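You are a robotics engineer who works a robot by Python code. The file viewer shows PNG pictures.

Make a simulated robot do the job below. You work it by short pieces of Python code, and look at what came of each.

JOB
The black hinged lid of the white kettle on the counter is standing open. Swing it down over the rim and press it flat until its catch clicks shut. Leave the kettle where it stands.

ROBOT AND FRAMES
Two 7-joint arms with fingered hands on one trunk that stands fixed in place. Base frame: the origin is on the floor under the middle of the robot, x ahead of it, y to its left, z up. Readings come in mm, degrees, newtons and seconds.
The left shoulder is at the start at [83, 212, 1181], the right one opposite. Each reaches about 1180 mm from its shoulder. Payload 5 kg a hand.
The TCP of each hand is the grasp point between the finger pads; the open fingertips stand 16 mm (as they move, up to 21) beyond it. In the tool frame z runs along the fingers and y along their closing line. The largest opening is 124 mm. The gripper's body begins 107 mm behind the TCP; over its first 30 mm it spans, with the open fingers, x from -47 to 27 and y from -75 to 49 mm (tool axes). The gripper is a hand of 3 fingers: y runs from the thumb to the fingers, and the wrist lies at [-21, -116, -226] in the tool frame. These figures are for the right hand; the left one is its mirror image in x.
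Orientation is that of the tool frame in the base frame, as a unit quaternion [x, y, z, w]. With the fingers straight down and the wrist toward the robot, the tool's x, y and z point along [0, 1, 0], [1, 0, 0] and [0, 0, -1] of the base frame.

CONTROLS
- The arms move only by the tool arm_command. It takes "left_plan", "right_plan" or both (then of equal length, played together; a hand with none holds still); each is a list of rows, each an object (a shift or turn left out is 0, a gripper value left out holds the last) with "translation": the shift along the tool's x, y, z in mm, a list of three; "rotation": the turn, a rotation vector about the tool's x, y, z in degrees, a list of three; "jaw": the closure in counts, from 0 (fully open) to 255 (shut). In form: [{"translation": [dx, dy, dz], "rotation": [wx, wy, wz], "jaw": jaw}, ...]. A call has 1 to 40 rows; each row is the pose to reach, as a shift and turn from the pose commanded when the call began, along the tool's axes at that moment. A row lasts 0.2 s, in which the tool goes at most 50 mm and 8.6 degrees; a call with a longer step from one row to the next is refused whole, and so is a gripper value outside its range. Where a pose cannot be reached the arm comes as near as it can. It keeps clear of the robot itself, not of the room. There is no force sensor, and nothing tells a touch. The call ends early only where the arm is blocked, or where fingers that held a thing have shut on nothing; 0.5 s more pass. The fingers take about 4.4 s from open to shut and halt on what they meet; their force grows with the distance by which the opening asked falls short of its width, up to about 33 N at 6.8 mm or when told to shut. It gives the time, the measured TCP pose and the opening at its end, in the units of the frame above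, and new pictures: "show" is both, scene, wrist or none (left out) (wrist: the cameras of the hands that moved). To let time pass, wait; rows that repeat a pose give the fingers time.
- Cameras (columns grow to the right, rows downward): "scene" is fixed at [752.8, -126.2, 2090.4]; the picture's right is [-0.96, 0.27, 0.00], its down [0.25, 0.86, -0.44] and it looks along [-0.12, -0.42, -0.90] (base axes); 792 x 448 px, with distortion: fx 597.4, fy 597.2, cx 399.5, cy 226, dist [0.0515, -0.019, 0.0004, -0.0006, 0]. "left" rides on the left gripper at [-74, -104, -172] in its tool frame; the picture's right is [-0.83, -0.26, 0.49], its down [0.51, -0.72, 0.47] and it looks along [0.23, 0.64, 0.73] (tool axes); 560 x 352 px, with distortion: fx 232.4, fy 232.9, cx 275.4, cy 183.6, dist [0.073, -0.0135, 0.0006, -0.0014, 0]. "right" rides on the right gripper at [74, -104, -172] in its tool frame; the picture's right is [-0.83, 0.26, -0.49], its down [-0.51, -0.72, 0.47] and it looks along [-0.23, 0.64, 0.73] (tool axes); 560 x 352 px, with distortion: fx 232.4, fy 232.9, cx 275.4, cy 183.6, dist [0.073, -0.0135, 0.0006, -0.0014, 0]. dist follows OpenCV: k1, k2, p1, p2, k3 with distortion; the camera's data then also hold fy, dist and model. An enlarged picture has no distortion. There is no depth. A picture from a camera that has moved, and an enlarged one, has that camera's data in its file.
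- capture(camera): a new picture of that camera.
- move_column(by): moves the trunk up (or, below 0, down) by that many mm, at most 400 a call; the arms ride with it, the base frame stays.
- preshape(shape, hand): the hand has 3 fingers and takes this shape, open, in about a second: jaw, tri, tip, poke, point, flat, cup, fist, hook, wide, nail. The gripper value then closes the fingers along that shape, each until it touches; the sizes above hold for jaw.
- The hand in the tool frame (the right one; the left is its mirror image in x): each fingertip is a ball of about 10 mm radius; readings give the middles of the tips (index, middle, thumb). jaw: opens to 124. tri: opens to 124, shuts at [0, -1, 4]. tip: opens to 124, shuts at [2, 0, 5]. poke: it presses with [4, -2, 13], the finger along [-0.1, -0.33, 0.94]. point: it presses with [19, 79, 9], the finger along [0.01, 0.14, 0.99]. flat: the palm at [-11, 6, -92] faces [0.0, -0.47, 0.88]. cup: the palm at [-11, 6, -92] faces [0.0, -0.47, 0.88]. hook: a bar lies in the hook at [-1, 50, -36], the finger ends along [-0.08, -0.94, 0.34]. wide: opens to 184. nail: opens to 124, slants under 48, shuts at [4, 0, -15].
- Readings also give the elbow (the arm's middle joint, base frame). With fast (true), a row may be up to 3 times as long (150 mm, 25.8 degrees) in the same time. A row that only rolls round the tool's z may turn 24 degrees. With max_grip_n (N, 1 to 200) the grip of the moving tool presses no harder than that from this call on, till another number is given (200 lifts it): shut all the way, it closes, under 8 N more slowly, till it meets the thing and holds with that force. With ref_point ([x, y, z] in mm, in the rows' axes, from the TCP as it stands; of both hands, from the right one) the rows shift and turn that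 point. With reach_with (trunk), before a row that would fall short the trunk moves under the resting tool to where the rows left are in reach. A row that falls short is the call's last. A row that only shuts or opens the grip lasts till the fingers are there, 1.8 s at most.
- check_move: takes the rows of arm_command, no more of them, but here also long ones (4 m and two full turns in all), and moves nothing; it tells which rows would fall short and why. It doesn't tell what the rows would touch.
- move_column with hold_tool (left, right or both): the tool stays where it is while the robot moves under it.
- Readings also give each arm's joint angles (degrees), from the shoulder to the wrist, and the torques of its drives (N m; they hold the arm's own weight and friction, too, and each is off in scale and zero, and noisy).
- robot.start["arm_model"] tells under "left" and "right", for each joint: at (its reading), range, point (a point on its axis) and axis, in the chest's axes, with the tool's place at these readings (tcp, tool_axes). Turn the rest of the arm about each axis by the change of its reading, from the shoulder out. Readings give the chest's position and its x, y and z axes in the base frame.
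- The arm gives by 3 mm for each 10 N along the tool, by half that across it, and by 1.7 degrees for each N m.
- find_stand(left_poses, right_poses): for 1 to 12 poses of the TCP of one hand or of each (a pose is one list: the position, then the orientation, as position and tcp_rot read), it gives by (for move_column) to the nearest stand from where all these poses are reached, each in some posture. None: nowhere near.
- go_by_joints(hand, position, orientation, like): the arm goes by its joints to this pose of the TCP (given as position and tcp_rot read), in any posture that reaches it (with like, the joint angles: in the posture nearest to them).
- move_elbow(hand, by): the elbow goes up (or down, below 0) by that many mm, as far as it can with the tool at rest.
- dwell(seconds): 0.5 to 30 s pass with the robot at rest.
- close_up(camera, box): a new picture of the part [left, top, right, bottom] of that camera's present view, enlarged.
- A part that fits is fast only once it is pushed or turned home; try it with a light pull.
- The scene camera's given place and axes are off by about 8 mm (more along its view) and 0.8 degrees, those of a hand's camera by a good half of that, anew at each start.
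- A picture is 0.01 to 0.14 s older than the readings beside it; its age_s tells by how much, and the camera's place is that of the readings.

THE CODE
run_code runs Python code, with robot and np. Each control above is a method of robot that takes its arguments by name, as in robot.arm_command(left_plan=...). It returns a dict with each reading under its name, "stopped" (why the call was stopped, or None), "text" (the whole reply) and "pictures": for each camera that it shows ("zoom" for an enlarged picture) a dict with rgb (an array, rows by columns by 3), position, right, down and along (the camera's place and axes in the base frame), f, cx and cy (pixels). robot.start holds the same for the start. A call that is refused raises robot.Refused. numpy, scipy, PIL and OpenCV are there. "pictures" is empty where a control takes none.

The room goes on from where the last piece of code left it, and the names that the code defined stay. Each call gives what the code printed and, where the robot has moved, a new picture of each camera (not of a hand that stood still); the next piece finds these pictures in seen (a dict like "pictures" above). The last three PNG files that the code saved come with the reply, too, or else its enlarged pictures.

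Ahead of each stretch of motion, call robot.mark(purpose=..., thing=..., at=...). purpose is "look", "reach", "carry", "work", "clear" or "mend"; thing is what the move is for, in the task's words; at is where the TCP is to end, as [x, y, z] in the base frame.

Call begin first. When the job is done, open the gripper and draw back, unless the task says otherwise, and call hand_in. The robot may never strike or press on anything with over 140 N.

Request:
begin()

```text
The code runs in /workdir/runs/start0.
time: 0.0
left_position: [692.5, -43.7, 1371.6]
left_tcp_rot: [0.707, 0.707, 0.0, 0.001]
left_gripper_width: 123.6
left_shape: jaw
left_fingertips: [[-9.4, 71.5, 4.3], [16.1, 70.3, 5.2], [1.1, -72.3, 2.6]]
left_joint angles: [148.1, 22.2, -71.9, 92.7, -99.0, 104.5, -112.2]
left_joint torques: [33.76, 0.79, 16.94, -6.65, -0.76, -0.53, -0.06]
left_elbow: [485.1, 361.3, 1400.1]
right_position: [415.9, -433.7, 1354.0]
right_tcp_rot: [0.707, 0.707, 0.0, 0.0]
right_gripper_width: 123.8
right_shape: jaw
right_fingertips: [[9.2, 71.0, 4.0], [-16.4, 72.2, 5.0], [0.2, -71.3, 2.9]]
right_joint angles: [72.9, 109.1, 8.5, 121.3, 113.1, -91.0, 32.2]
right_joint torques: [8.23, 23.38, 10.9, -10.41, -0.47, 0.99, 0.02]
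right_elbow: [2.1, -661.5, 1326.5]
trunk travel left (down, up): [-375.0, 188.0]
chest position: [65.1, -1.0, 1190.7]
chest axes: [[0.8552, 0.0, -0.5183], [0.0, 1.0, 0.0], [0.5183, 0.0, 0.8552]]
at 0 s; pictures: scene, right, left
```

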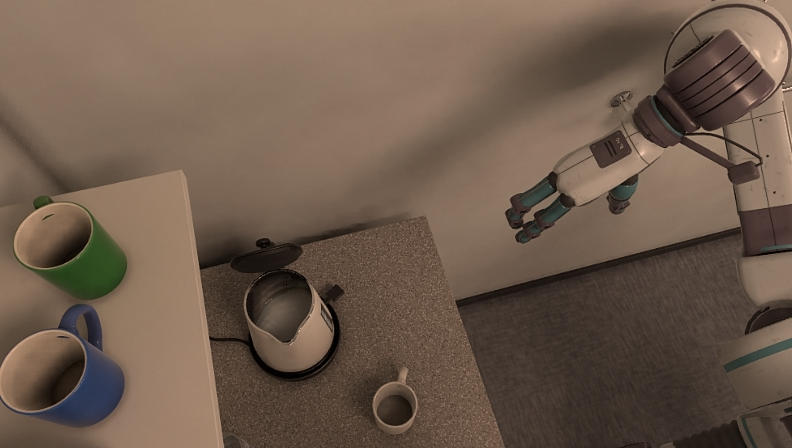

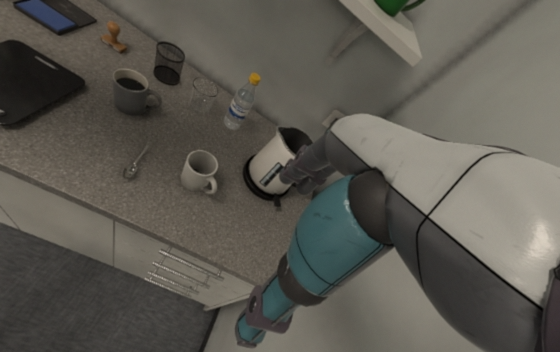

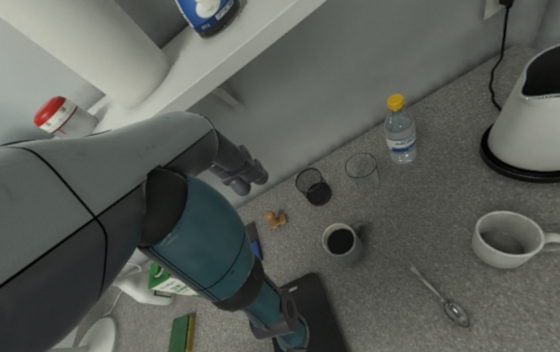

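```python
import json
print(robot.start.keys())
for k,p in robot.start['pictures'].items():
    print(k,{a:b for a,b in p.items() if a!='rgb'})
print(robot.start['arm_model'])
from PIL import Image
Z={}
def zoom(cam,box,name):
    r=robot.close_up(camera=cam,box=box)
    p=r['pictures']['zoom']; Z[name]=p
    Image.fromarray(p['rgb']).save(name+'.png')
    print(name,p['rgb'].shape,{a:b for a,b in p.items() if a!='rgb'})
    return p
zoom('scene',[200,225,380,395],'s0')
zoom('right',[220,95,360,225],'r0')
zoom('left',[440,10,560,200],'l0')
```

```text
dict_keys(['stopped', 'text', 'time', 'left_position', 'left_tcp_rot', 'left_gripper_width', 'left_shape', 'left_fingertips', 'left_joint angles', 'left_joint torques', 'left_elbow', 'right_position', 'right_tcp_rot', 'right_gripper_width', 'right_shape', 'right_fingertips', 'right_joint angles', 'right_joint torques', 'right_elbow', 'trunk travel left (down, up)', 'chest position', 'chest axes', 'pictures', 'arm_model'])
scene {'position': array([ 752.8, -126.2, 2090.4]), 'right': array([-0.9618,  0.2736,  0.    ]), 'down': array([ 0.2458,  0.8641, -0.4392]), 'along': array([-0.1202, -0.4224, -0.8984]), 'f': 597.4, 'cx': 399.5, 'cy': 226.0, 'fy': 597.2, 'dist': array([ 0.0515, -0.019 ,  0.0004, -0.0006,  0.    ]), 'model': 'radial', 'age_s': 0.104}
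right {'position': array([ 312.8, -359.7, 1523.8]), 'right': array([ 0.2616, -0.8307,  0.4914]), 'down': array([-0.7215, -0.5065, -0.4721]), 'along': array([ 0.641 , -0.2311, -0.7319]), 'f': 232.4, 'cx': 275.4, 'cy': 183.6, 'fy': 232.9, 'dist': array([ 0.073 , -0.0135,  0.0006, -0.0014,  0.    ]), 'model': 'radial', 'age_s': 0.029}
left {'position': array([ 587.4, -117.7, 1546.2]), 'right': array([-0.2606, -0.8306, -0.492 ]), 'down': array([-0.7218,  0.5061, -0.4722]), 'along': array([ 0.6412,  0.2321, -0.7314]), 'f': 232.4, 'cx': 275.4, 'cy': 183.6, 'fy': 232.9, 'dist': array([ 0.073 , -0.0135,  0.0006, -0.0014,  0.    ]), 'model': 'radial', 'age_s': 0.046}
{'left': {'at': [148.07, 22.24, -71.86, 92.66, -98.99, 104.5, -112.17], 'range': [[-66.0, 170.0], [-23.0, 147.0], [-147.0, 147.0], [2.0, 144.0], [-164.0, 164.0], [-115.0, 115.0], [-172.0, 172.0]], 'point': [[20.0, 127.9, 0.0], [20.0, 211.7, 0.0], [90.2, 266.0, 112.7], [251.5, 361.2, 392.7], [255.3, 246.7, 482.8], [226.2, -22.5, 612.8], [277.3, -22.5, 592.4]], 'axis': [[0.0, -1.0, 0.0], [-0.8487, 0.0, 0.5289], [-0.4895, -0.3785, -0.7856], [0.8688, -0.2882, -0.4025], [0.0967, 0.8962, -0.4329], [0.3437, 0.3781, 0.8596], [-0.9285, 0.0001, 0.3713]], 'slides': [False, False, False, False, False, False, False], 'tcp': [442.1, -43.9, 480.0], 'tool_axes': [[-0.0003, 1.0, -0.0009], [0.8553, 0.0007, 0.5181], [0.5181, -0.0006, -0.8553]]}, 'right': {'at': [72.85, 109.13, 8.52, 121.34, 113.14, -90.99, 32.2], 'range': [[-66.0, 170.0], [-23.0, 147.0], [-147.0, 147.0], [2.0, 144.0], [-164.0, 164.0], [-115.0, 115.0], [-172.0, 172.0]], 'point': [[20.0, -128.0, 0.0], [20.0, -211.7, 0.0], [-25.0, -347.3, 13.9], [-124.2, -662.0, 81.6], [-88.8, -614.7, 215.0], [0.6, -454.7, 452.8], [51.7, -454.7, 432.4]], 'axis': [[0.0, -1.0, 0.0], [-0.2948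, 0.0, -0.9556], [-0.3132, -0.9448, 0.0966], [-0.9365, 0.3242, 0.1338], [0.2976, 0.5328, 0.7921], [0.1975, -0.8462, 0.495], [0.9287, 0.0, -0.3707]], 'slides': [False, False, False, False, False, False, False], 'tcp': [216.5, -433.4, 320.1], 'tool_axes': [[0.0, 1.0, 0.0], [0.855, 0.0, 0.5186], [0.5186, 0.0, -0.855]]}}
s0 (447, 792, 3) {'position': array([ 752.8, -126.2, 2090.4]), 'right': array([-0.9618,  0.2736,  0.    ]), 'down': array([ 0.2458,  0.8641, -0.4392]), 'along': array([-0.1202, -0.4224, -0.8984]), 'f': 1577.1, 'cx': 683.2, 'cy': 2.7, 'age_s': 0.104}
r0 (350, 560, 3) {'position': array([ 312.8, -359.7, 1523.8]), 'right': array([ 0.2616, -0.8307,  0.4914]), 'down': array([-0.7215, -0.5065, -0.4721]), 'along': array([ 0.641 , -0.2311, -0.7319]), 'f': 631.8, 'cx': 240.8, 'cy': 237.9, 'age_s': 0.029}
l0 (350, 560, 3) {'position': array([ 587.4, -117.7, 1546.2]), 'right': array([-0.2606, -0.8306, -0.492 ]), 'down': array([-0.7218,  0.5061, -0.4722]), 'along': array([ 0.6412,  0.2321, -0.7314]), 'f': 451.3, 'cx': 9.9, 'cy': 319.1, 'age_s': 0.046}
at 0 s; pictures: s0.png, r0.png, l0.png
```

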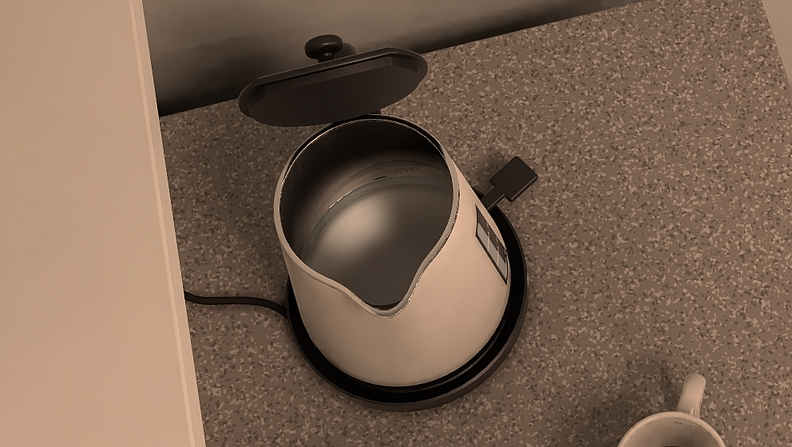

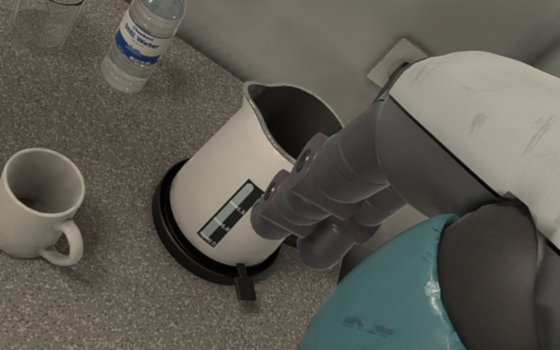

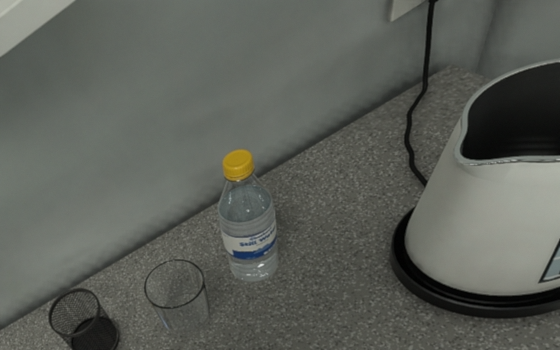

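```python
import cv2
def ray(p,uv):
    u,v=uv
    if 'dist' in p:
        K=np.array([[p['f'],0,p['cx']],[0,p['fy'],p['cy']],[0,0,1]])
        x,y=cv2.undistortPoints(np.array([[[u,v]]],float),K,np.array(p['dist']))[0,0]
    else: x,y=(u-p['cx'])/p['f'],(v-p['cy'])/p['f']
    d=x*np.array(p['right'])+y*np.array(p['down'])+np.array(p['along'])
    return np.array(p['position']),d/np.linalg.norm(d)
def proj(p,X):
    X=np.atleast_2d(X)-np.array(p['position'])
    c=np.stack([X@p['right'],X@p['down'],X@p['along']],1)
    if 'dist' in p:
        K=np.array([[p['f'],0,p['cx']],[0,p['fy'],p['cy']],[0,0,1]])
        return cv2.projectPoints(c,np.zeros(3),np.zeros(3),K,np.array(p['dist']))[0][:,0]
    return c[:,:2]/c[:,2:]*p['f']+[p['cx'],p['cy']]
def tri(*obs):
    A=np.zeros((3,3));b=np.zeros(3);R=[]
    for p,uv in obs:
        o,d=ray(p,uv);M=np.eye(3)-np.outer(d,d);A+=M;b+=M@o;R.append((o,M))
    X=np.linalg.solve(A,b)
    return X.round(1),[round(np.linalg.norm(M@(X-o)),1) for o,M in R]
def atz(p,uv,z):
    o,d=ray(p,uv);return (o+d*(z-o[2])/d[2]).round(1)
print('spout',tri((Z['s0'],(385,317)),(Z['r0'],(246,83)),(Z['l0'],(459,162))))
print('lever',tri((Z['s0'],(514,177)),(Z['r0'],(245,288))))
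S=robot.start['pictures']
print('mug',tri((S['scene'],(395,404)),(S['right'],(201,163)),(S['left'],(510,233))))
zoom('scene',[220,228,320,290],'s1')
zoom('scene',[230,260,350,385],'s2')
for n in ['s1','s2']:
    im=Z[n]['rgb'].astype(float)/255
    Image.fromarray((np.clip(im*1.5,0,1)**0.6*255).astype(np.uint8)).resize((1584,894),Image.LANCZOS).save(n+'.png')
```

```text
spout (array([ 857. , -432.5, 1112.2]), [np.float64(8.7), np.float64(5.3), np.float64(9.1)])
lever (array([ 765.4, -568.6,  929.7]), [np.float64(5.4), np.float64(5.4)])
mug (array([ 702.3, -311.1,  989.9]), [np.float64(9.0), np.float64(1.9), np.float64(10.2)])
s1 (447, 792, 3) {'position': array([ 752.8, -126.2, 2090.4]), 'right': array([-0.9618,  0.2736,  0.    ]), 'down': array([ 0.2458,  0.8641, -0.4392]), 'along': array([-0.1202, -0.4224, -0.8984]), 'f': 4311.8, 'cx': 1327.1, 'cy': -14.1, 'age_s': 0.104}
s2 (447, 792, 3) {'position': array([ 752.8, -126.2, 2090.4]), 'right': array([-0.9618,  0.2736,  0.    ]), 'down': array([ 0.2458,  0.8641, -0.4392]), 'along': array([-0.1202, -0.4224, -0.8984]), 'f': 2144.7, 'cx': 787.2, 'cy': -121.6, 'age_s': 0.104}
at 0 s; pictures: s1.png, s2.png
```

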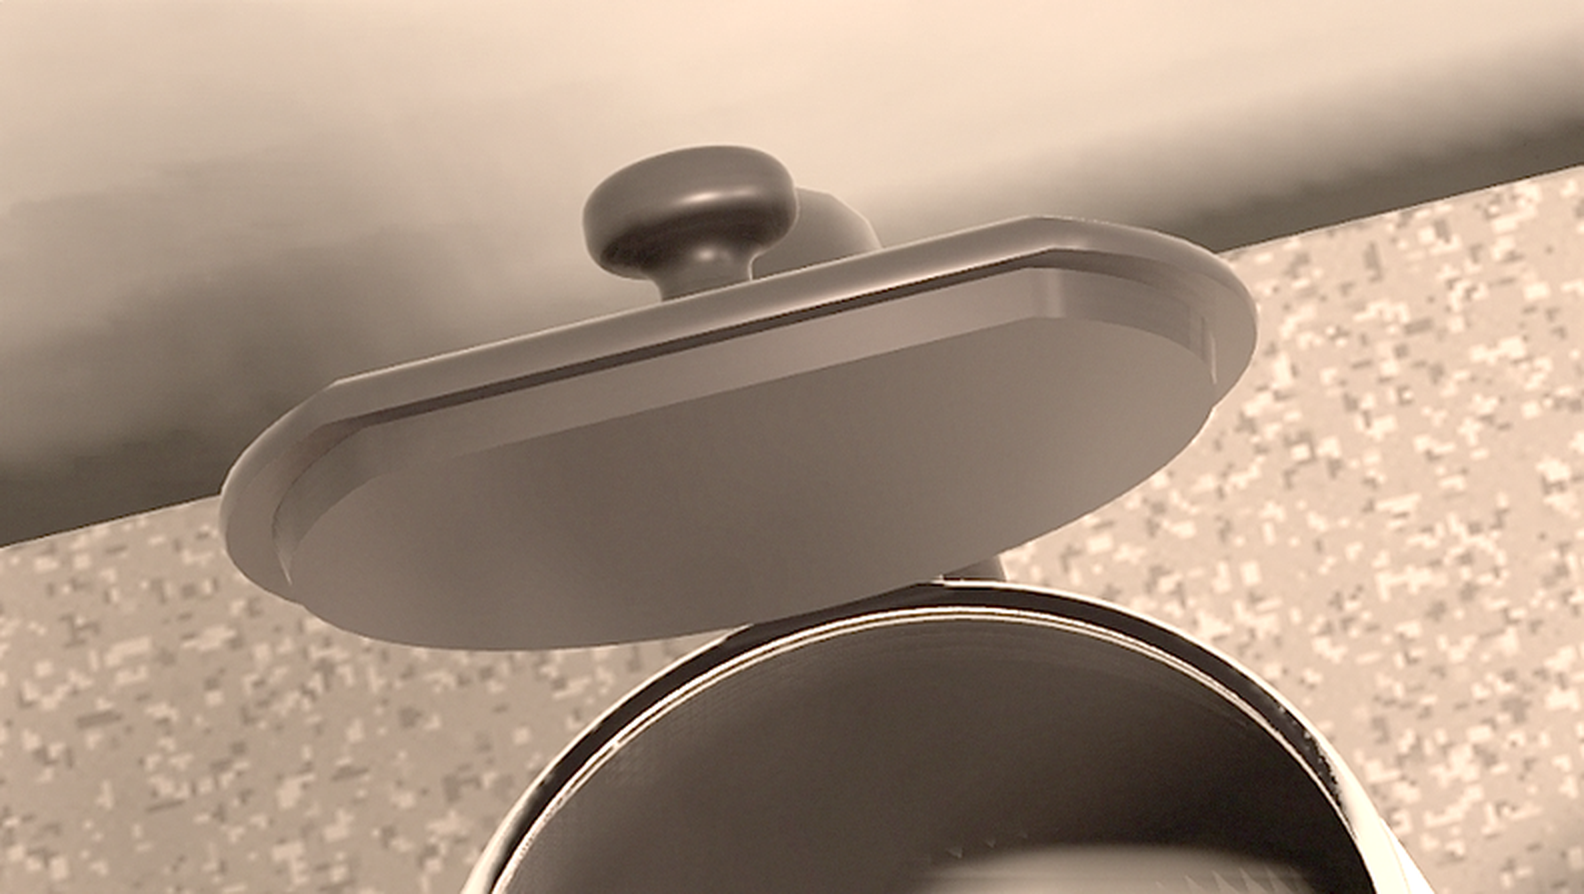

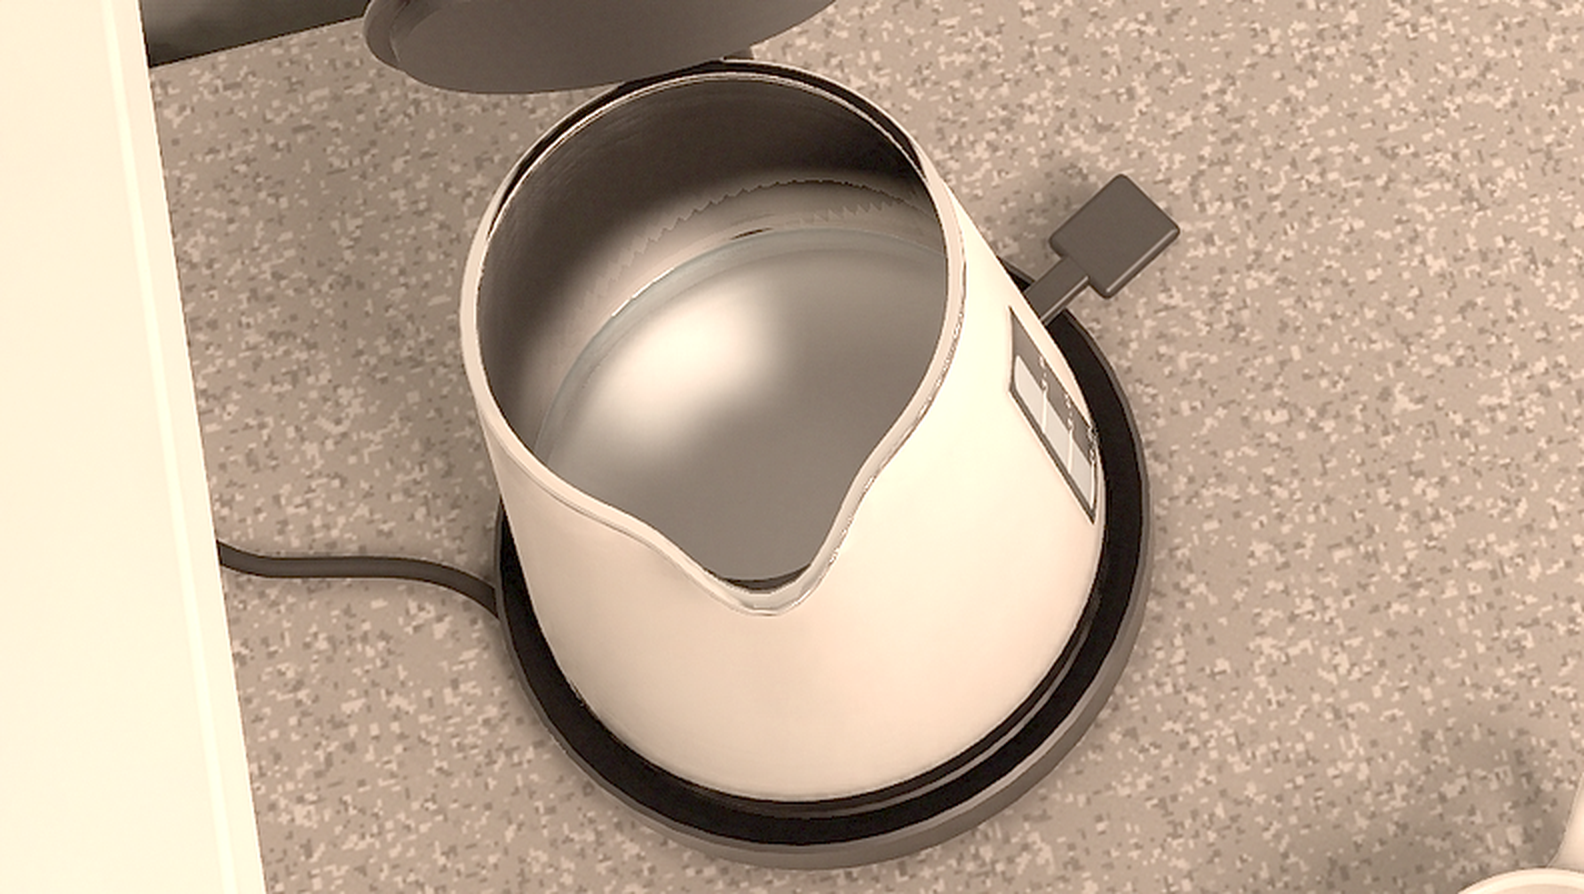

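```python
def show(p,name,g=1.3,gam=0.7,s=2):
    im=p['rgb'].astype(float)/255
    I=Image.fromarray((np.clip(im*g,0,1)**gam*255).astype(np.uint8))
    I.resize((I.width*s,I.height*s),Image.LANCZOS).save(name+'.png')
show(S['scene'],'a');show(S['right'],'b',s=3);show(S['left'],'c',s=3)
print('shelf corner',tri((S['scene'],(183,170)),(S['right'],(416,33))))
for uv in [(462,300),(965,270),(740,60),(765,612)]:
    print(atz(Z['s2'],np.array(uv)/2,1110))
print('floor/wall',atz(S['scene'],(460,305),0),atz(S['scene'],(738,234),0))
print('counter',atz(S['scene'],(426,216),900),atz(S['scene'],(203,268),900),atz(S['scene'],(504,446),900))
```

```text
shelf corner (array([ 903.7, -559.1, 1455.7]), [np.float64(10.2), np.float64(10.2)])
[ 917.6 -520.7 1110. ]
[ 800.1 -495.2 1110. ]
[ 841.7 -563.5 1110. ]
[ 862.5 -426.2 1110. ]
floor/wall [ 348.4 -739.5    0. ] [-761.2 -722.9    0. ]
counter [ 529.7 -693.6  900. ] [1023.6 -704.7  900. ] [ 530.9 -192.7  900. ]
at 0 s; pictures: a.png, b.png, c.png
```

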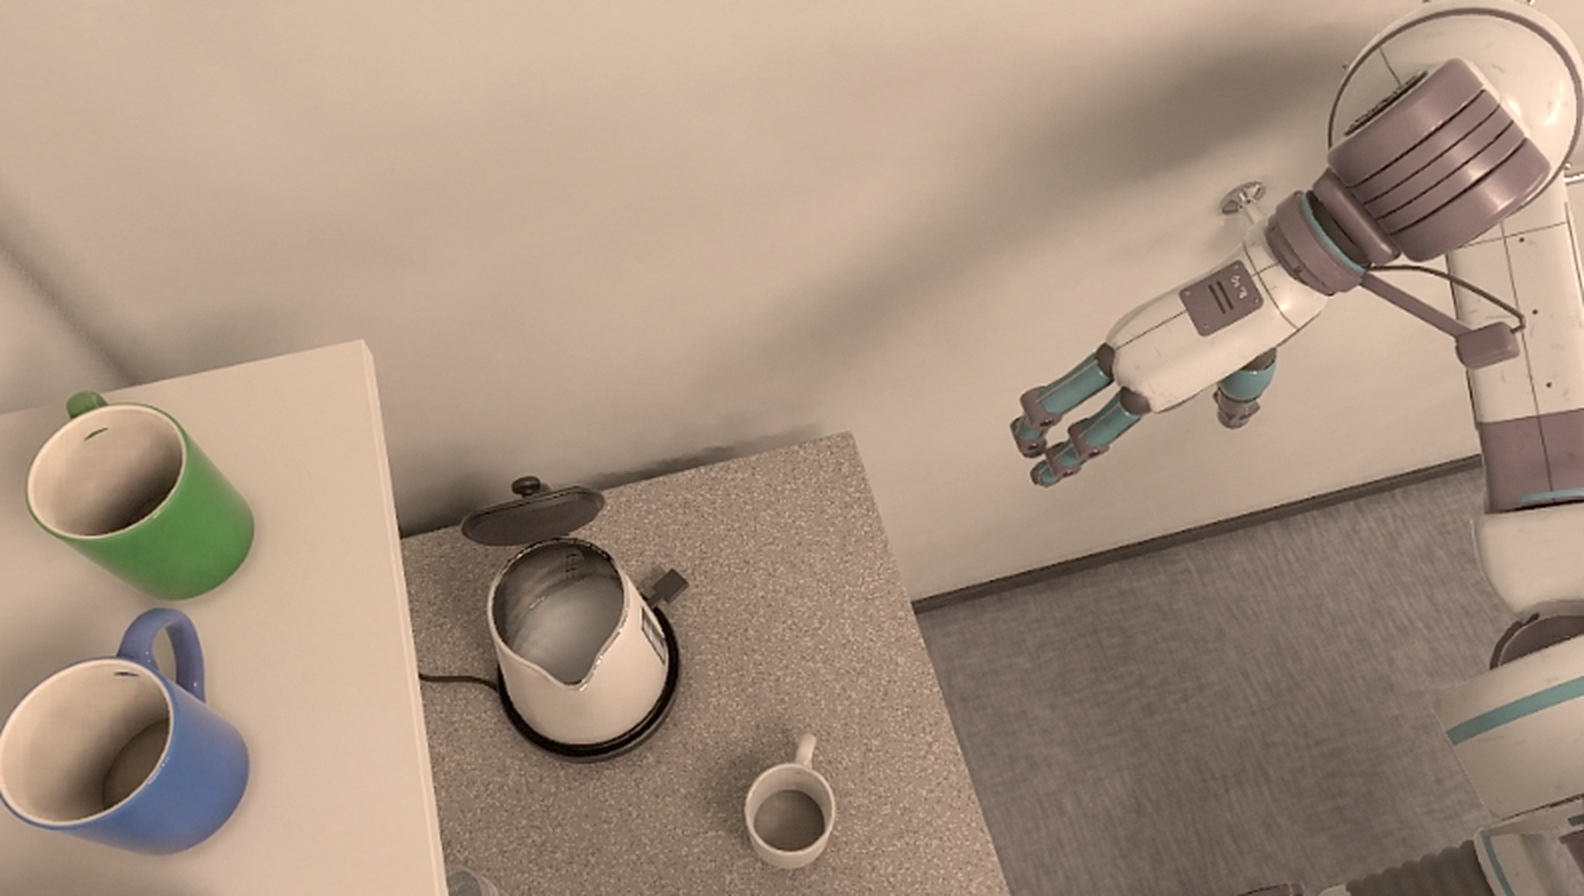

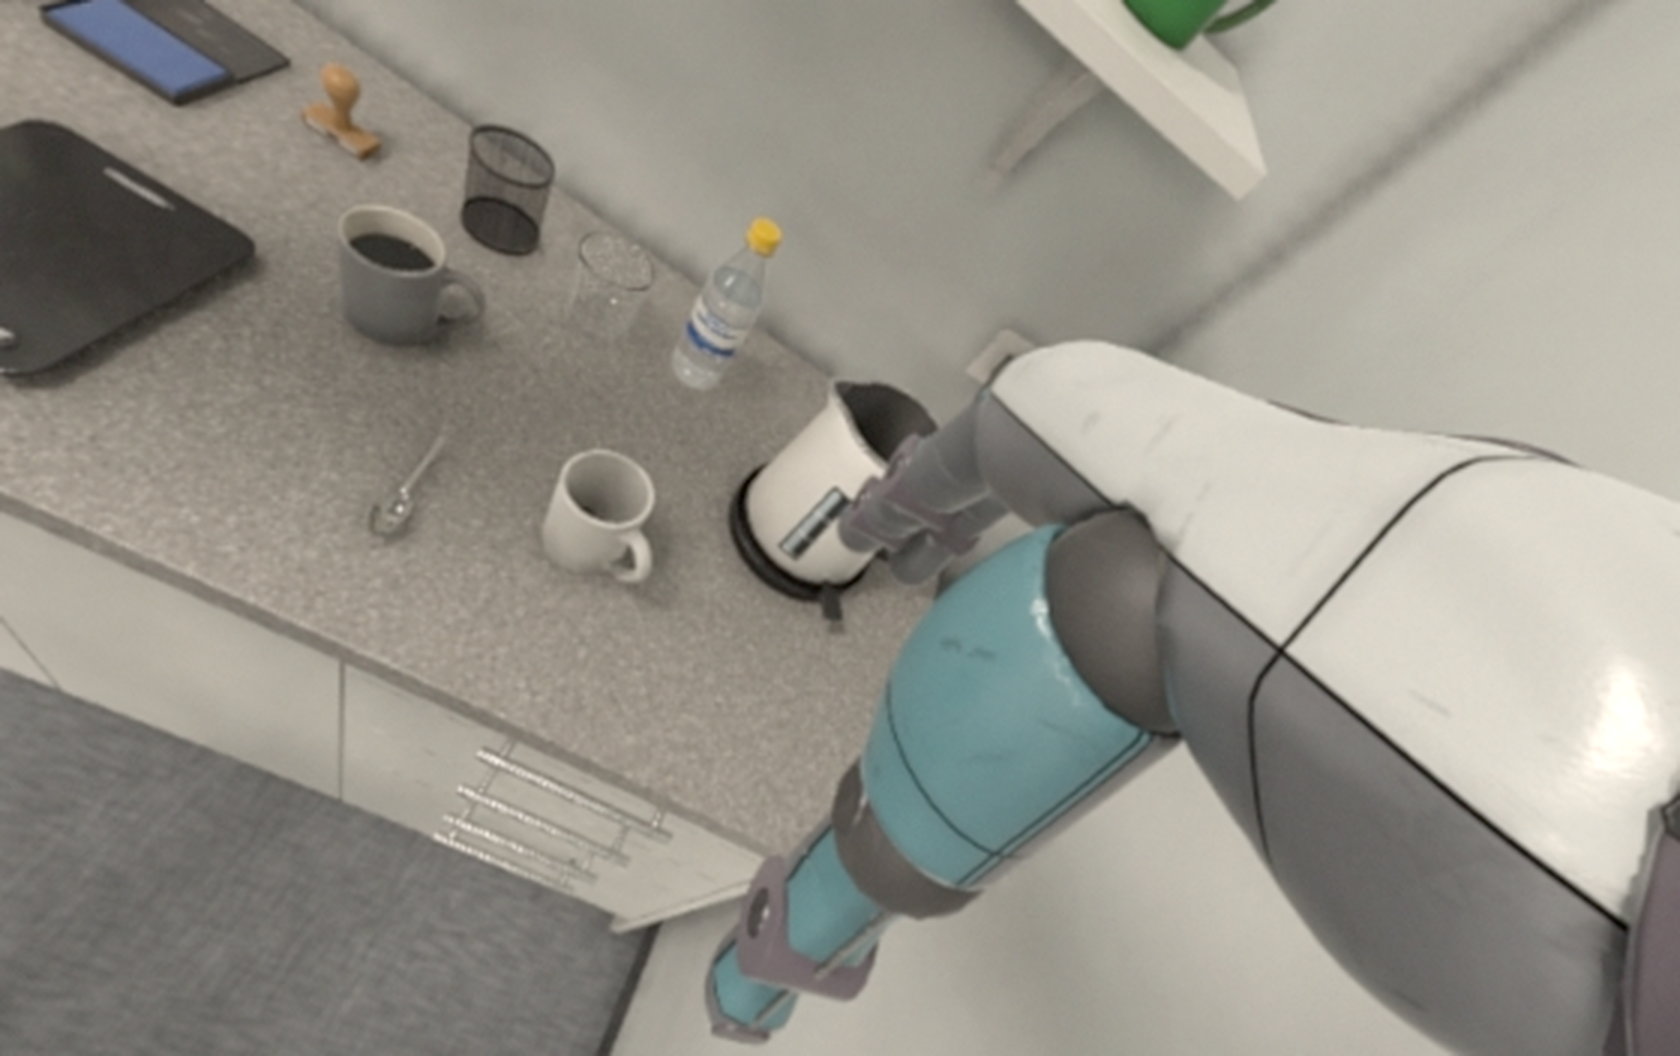

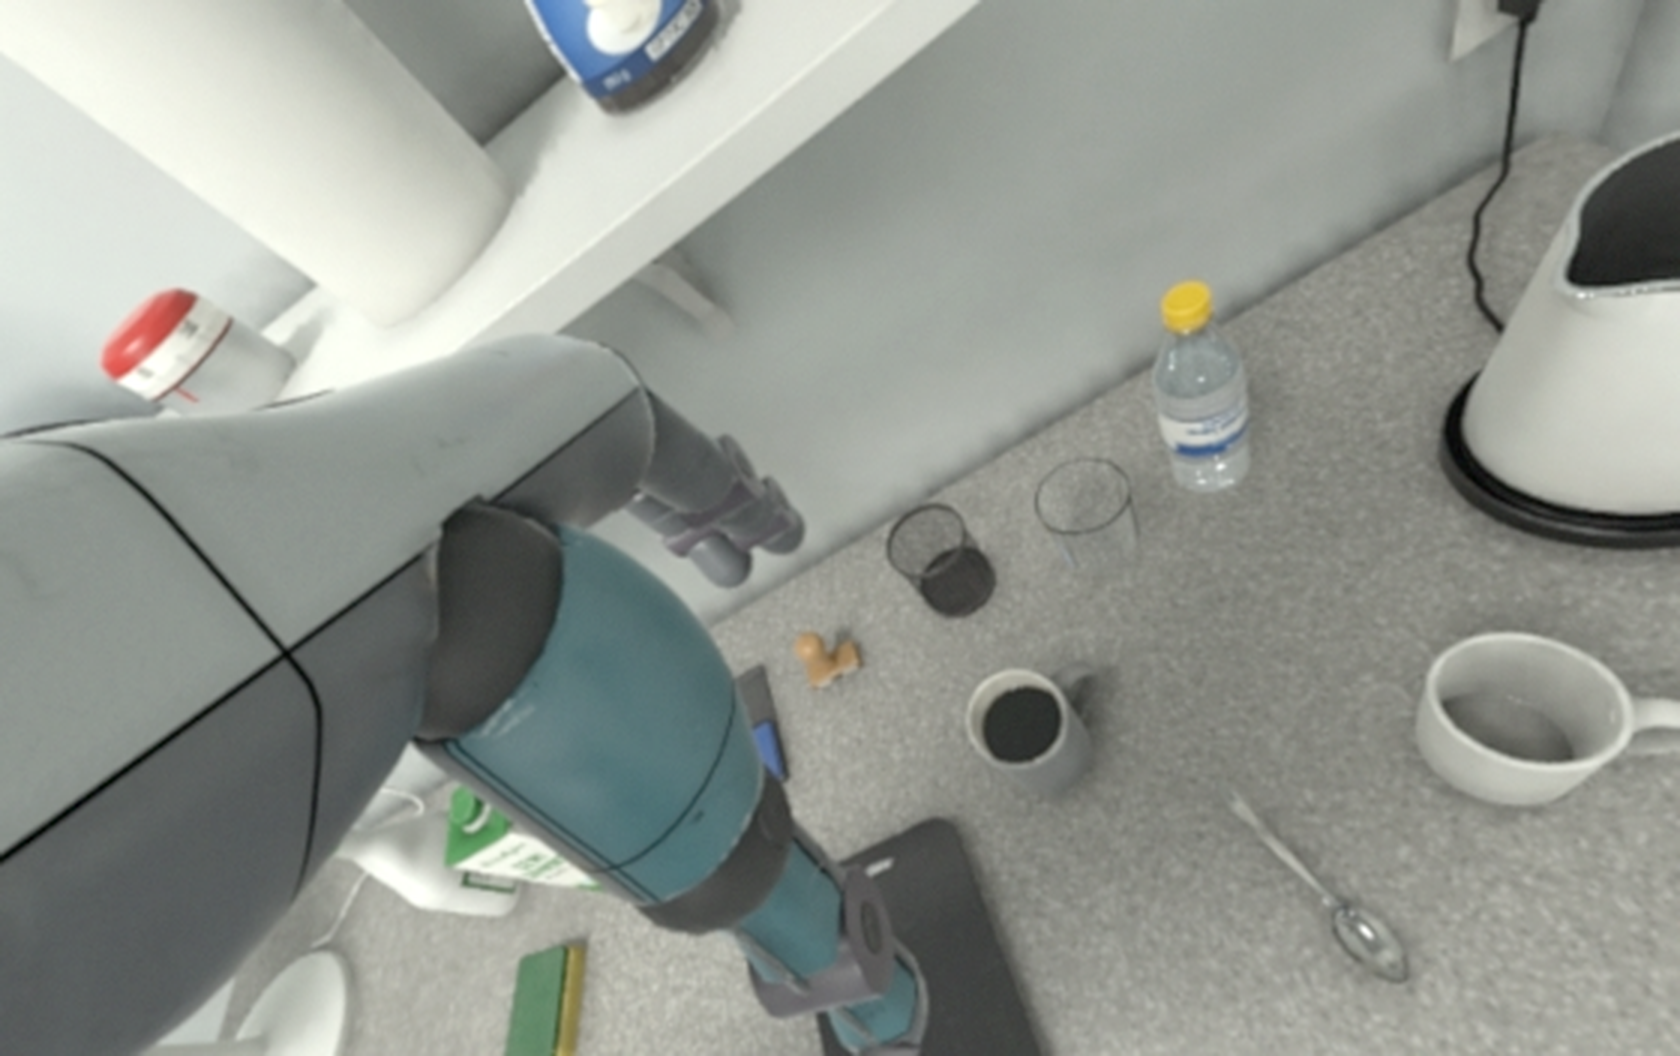

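```python
zoom('scene',[490,165,650,250],'s3');show(Z['s3'],'a')
zoom('right',[110,60,290,200],'r1');show(Z['r1'],'b',s=3)
zoom('left',[280,85,560,335],'l1');show(Z['l1'],'c',s=3)
from scipy.spatial.transform import Rotation as Rot
st=robot.start
R0=Rot.from_quat(st['right_tcp_rot']);P0=np.array(st['right_position'])
tips=P0+R0.apply(st['right_fingertips'])
print(tips,proj(Z['s3'],tips)*2, proj(S['right'],tips)*3)
print('shelf corner',tri((S['scene'],(183,170)),(S['right'],(1266/3,172/3))))
```

```text
s3 (447, 792, 3) {'position': array([ 752.8, -126.2, 2090.4]), 'right': array([-0.9618,  0.2736,  0.    ]), 'down': array([ 0.2458,  0.8641, -0.4392]), 'along': array([-0.1202, -0.4224, -0.8984]), 'f': 2990.5, 'cx': -452.5, 'cy': 316.1, 'age_s': 0.104}
r1 (350, 560, 3) {'position': array([ 312.8, -359.7, 1523.8]), 'right': array([ 0.2616, -0.8307,  0.4914]), 'down': array([-0.7215, -0.5065, -0.4721]), 'along': array([ 0.641 , -0.2311, -0.7319]), 'f': 591.5, 'cx': 464.8, 'cy': 308.3, 'age_s': 0.029}
l1 (350, 560, 3) {'position': array([ 587.4, -117.7, 1546.2]), 'right': array([-0.2606, -0.8306, -0.492 ]), 'down': array([-0.7218,  0.5061, -0.4722]), 'along': array([ 0.6412,  0.2321, -0.7314]), 'f': 333.1, 'cx': 154.0, 'cy': 139.3, 'age_s': 0.046}
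[[ 486.9 -424.5 1350. ]
 [ 488.1 -450.1 1349. ]
 [ 344.6 -433.5 1351.1]] [[ 360.22822532  647.20033886]
 [ 284.23672487  493.74755487]
 [1283.83942111  340.10171407]] [[864.57668315 521.22566452]
 [919.84772953 555.71211614]
 [759.38358253 970.42847251]]
shelf corner (array([ 909.2, -595.4, 1427.5]), [np.float64(3.6), np.float64(3.6)])
at 0 s; pictures: b.png, l1.png, c.png
```

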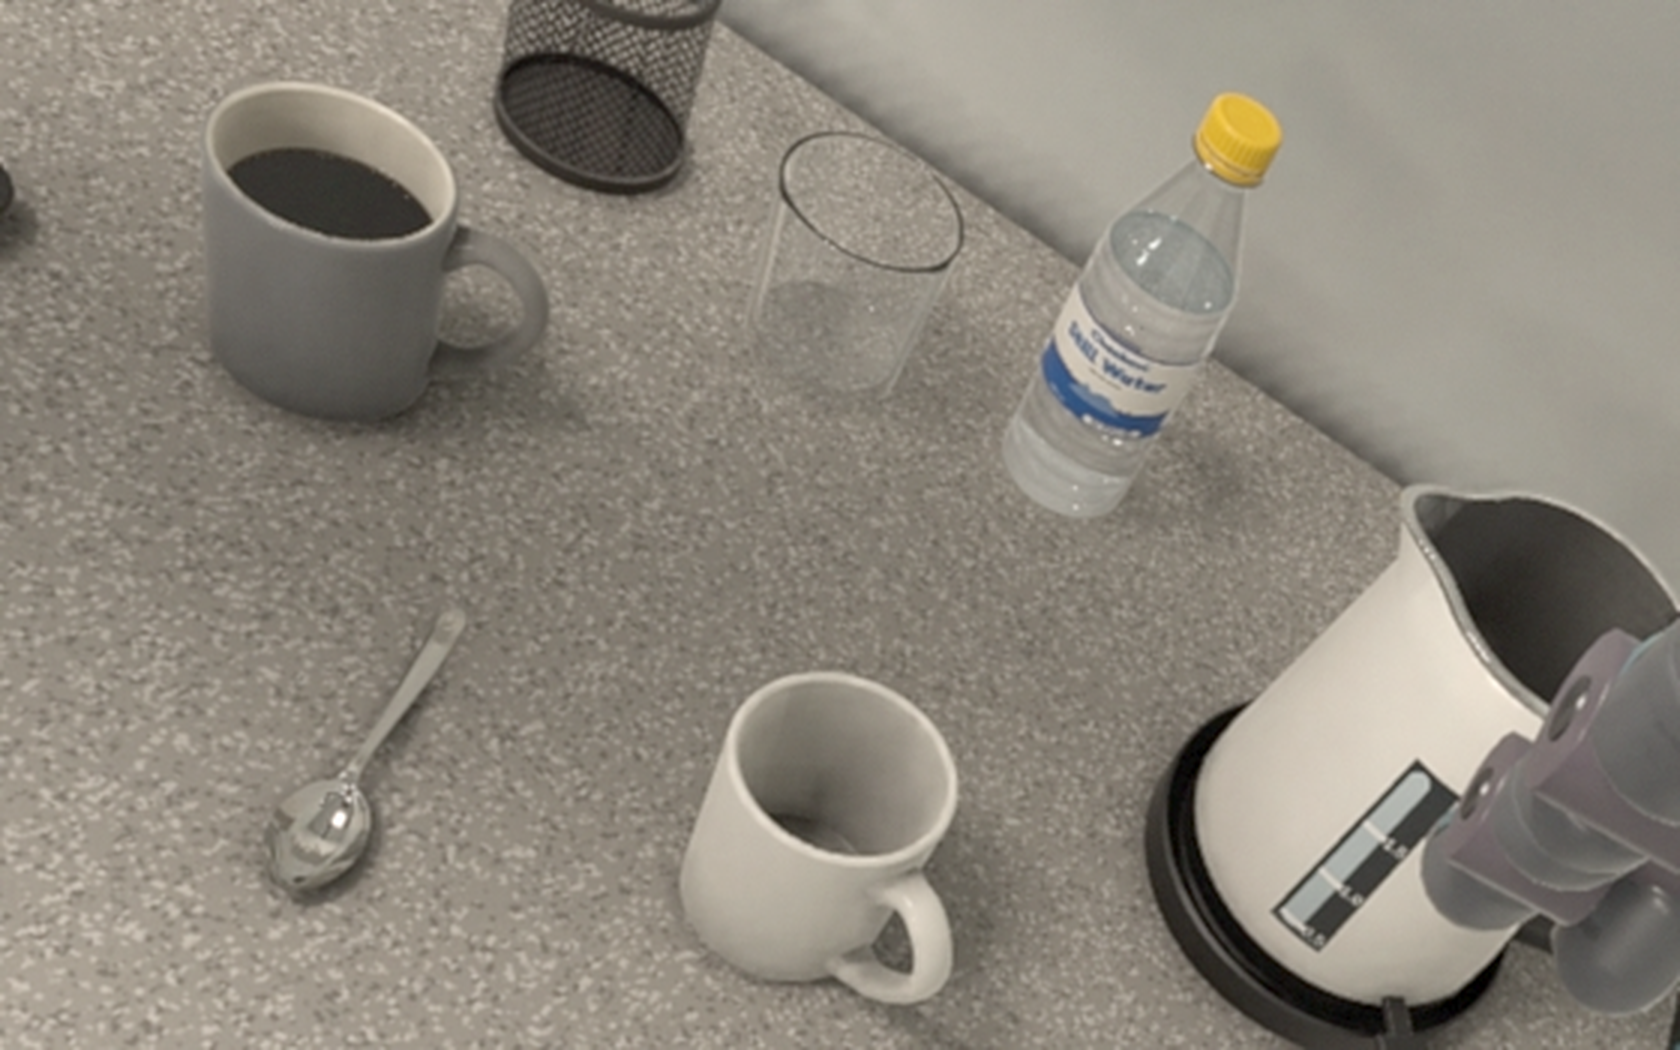

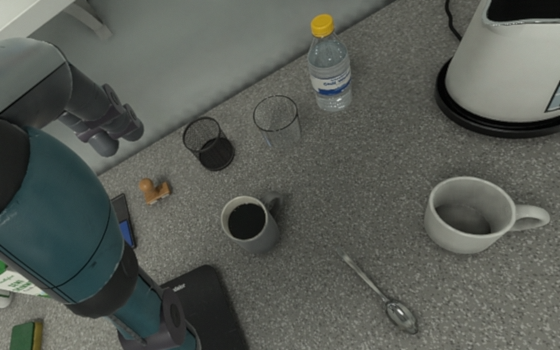

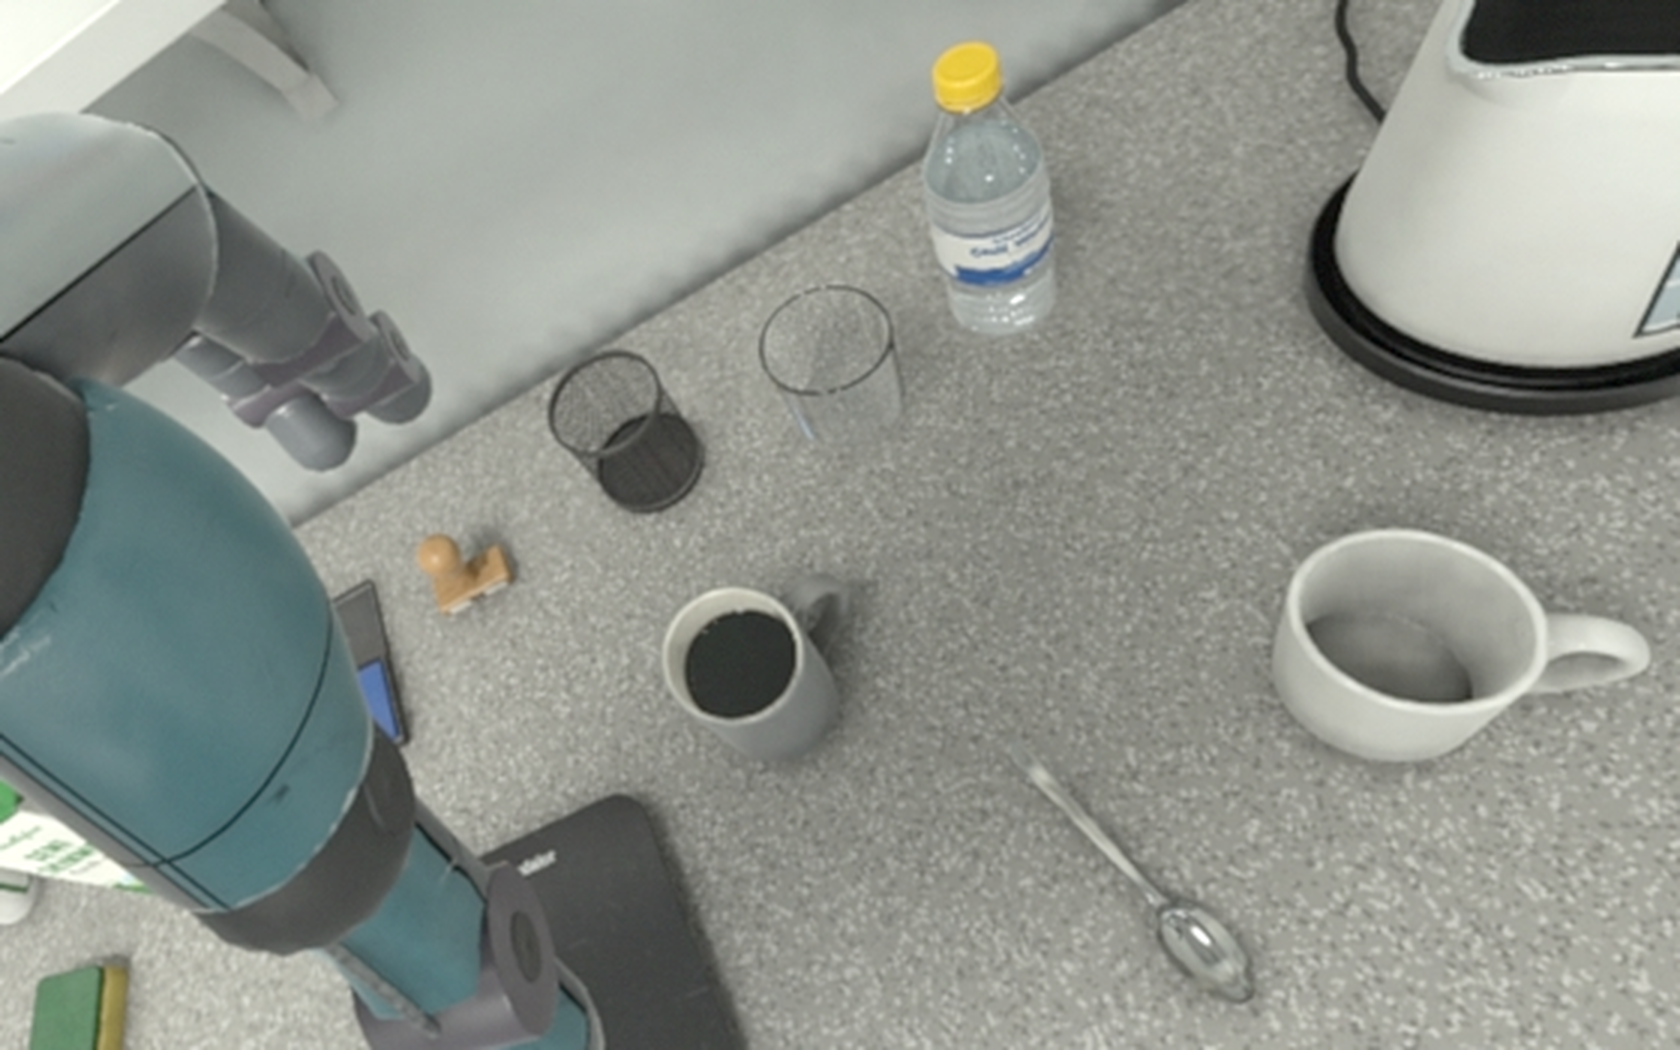

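View /workdir/runs/start0/a.png

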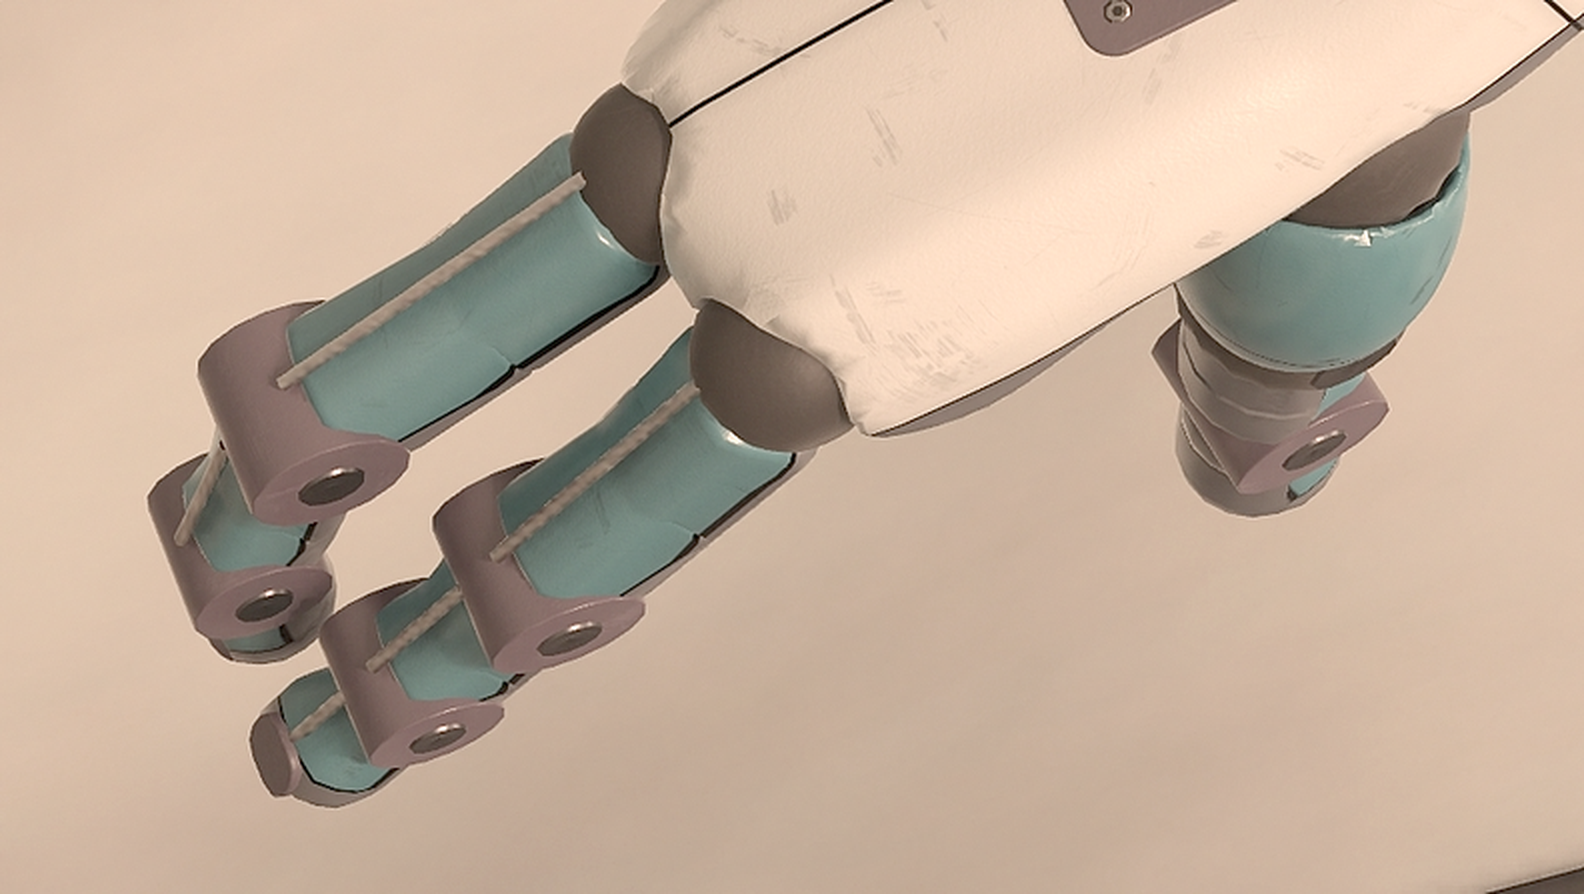

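```python
from scipy.optimize import least_squares
def corr(p,c):
    M=np.stack([p['right'],p['down'],p['along']],1)
    M2=M@Rot.from_rotvec(np.radians(c[3:])).as_matrix()
    q=dict(p);q['position']=np.array(p['position'])+M@c[:3];q['right'],q['down'],q['along']=M2.T
    return q
Z['S']=S['scene'];Z['R']=S['right'];Z['L']=S['left']
A=lambda u,v,s:np.array([(u+.5)/s-.5,(v+.5)/s-.5])
feat={
'spout':[('s2',A(765,606,2)),('r1',A(1409,492,3)),('l1',A(1457,66,3))],
'mug':[('S',A(790,808,2)),('r1',A(843,768,3)),('l1',A(1416,619,3))],
'lever':[('s2',A(1115,234,2)),('r0',A(245,288,1))],
'shelf':[('S',A(364,340,2)),('R',A(1266,172,3))],
'cap':[('r1',A(1246,117,3)),('l1',A(966,63,3))],
'gmug':[('r1',A(331,166,3)),('l1',A(733,656,3))],
'glass':[('r1',A(872,201,3)),('l1',A(827,340,3))],
'pen':[('r1',A(591,121,3)),('l1',A(650,462,3))],
'stamp':[('R',A(339,82,3)),('l1',A(438,554,3))],
'spoon':[('r1',A(346,780,3)),('l1',A(1166,904,3))],
'gauge':[('r1',A(1272,911,3)),('l1',A(1634,337,3)),('s2',A(1091,523,2))],
'gauge2':[('r1',A(1417,761,3)),('s2',A(1009,391,2))],
}
known=[('s3',A(338,738,2),tips[0]),('s3',A(268,592,2),tips[1]),('s3',A(1255,440,2),tips[2])]
ci=lambda n:{'s':0,'r':1,'l':2}[n[0].lower()]
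def BA():
    names=list(feat)
    X0=np.array([tri(*[(Z[n],uv) for n,uv in feat[k]])[0] for k in names])
    def res(x):
        C=x[:18].reshape(3,6);X=x[18:].reshape(-1,3)
        r=[C[0]/[6,6,10,.6,.6,.6],C[1]/[3,3,5,.35,.35,.35],C[2]/[3,3,5,.35,.35,.35]]
        for k,P in zip(names,X):
            for n,uv in feat[k]:
                r.append((proj(corr(Z[n],C[ci(n)]),P)[0]-uv)/Z[n]['f']/0.002)
        for n,uv,P in known:
            r.append((proj(corr(Z[n],C[ci(n)]),P)[0]-uv)/Z[n]['f']/0.003)
        return np.concatenate(r)
    s=least_squares(res,np.r_[np.zeros(18),X0.ravel()])
    C=s.x[:18].reshape(3,6);print(C.round(2),s.cost)
    for k,P in zip(names,s.x[18:].reshape(-1,3)):print(k,P.round(1))
    return C
C=BA()
cam=lambda n:corr(Z[n],C[ci(n)])
rim={'s2':[A(*p,2) for p in [(470,300),(485,225),(545,145),(640,85),(740,66),(830,84),(900,140),(945,210),(956,280),(940,365),(490,410),(530,465)]],
'r1':[A(*p,3) for p in [(1560,503),(1620,540),(1670,595),(1500,672),(1540,710)]],
'l0':[A(*p,1) for p in [(480,90),(510,72),(550,61)]]}
def rr(x):
    return [np.linalg.norm((lambda o,d:o+d*(x[2]-o[2])/d[2])(*ray(cam(n),uv))[:2]-x[:2])-x[3] for n in rim for uv in rim[n]]
s=least_squares(rr,[855,-500,1110,60]);print(s.x,s.fun.round(1))
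```

```text
[[-0.93 -3.57 -1.26  0.49  0.28 -0.57]
 [-0.2   0.5  -2.6  -0.02 -0.07  0.15]
 [ 0.86 -2.42  4.05  0.2  -0.07 -0.39]] 4.592903700879083
spout [ 853.9 -434.  1118.1]
mug [ 699.5 -313.8 1000.3]
lever [ 756.1 -569.2  941.5]
shelf [ 907.8 -598.3 1429.9]
cap [ 993.8 -309.6 1124. ]
gmug [817.6 -49.1 999. ]
glass [ 972.8 -188.8  998.5]
pen [1018.6  -45.9  908.8]
stamp [1000.7  118.7  965.1]
spoon [ 646.4 -172.3  920.5]
gauge [ 779.8 -484.8  956. ]
gauge2 [ 790.4 -489.5 1064.5]
[ 851.76622385 -513.15870467 1117.06302331   58.30979645] [-1.   0.  -0.8 -0.7 -0.   0.5 -0.8  0.  -0.   0.3 -0.7 -0.7 -0.8 -1.6
 -1.  -0.6  1.   1.8  2.9  2.1]
at 0 s; pictures: none, as the robot has not moved
```

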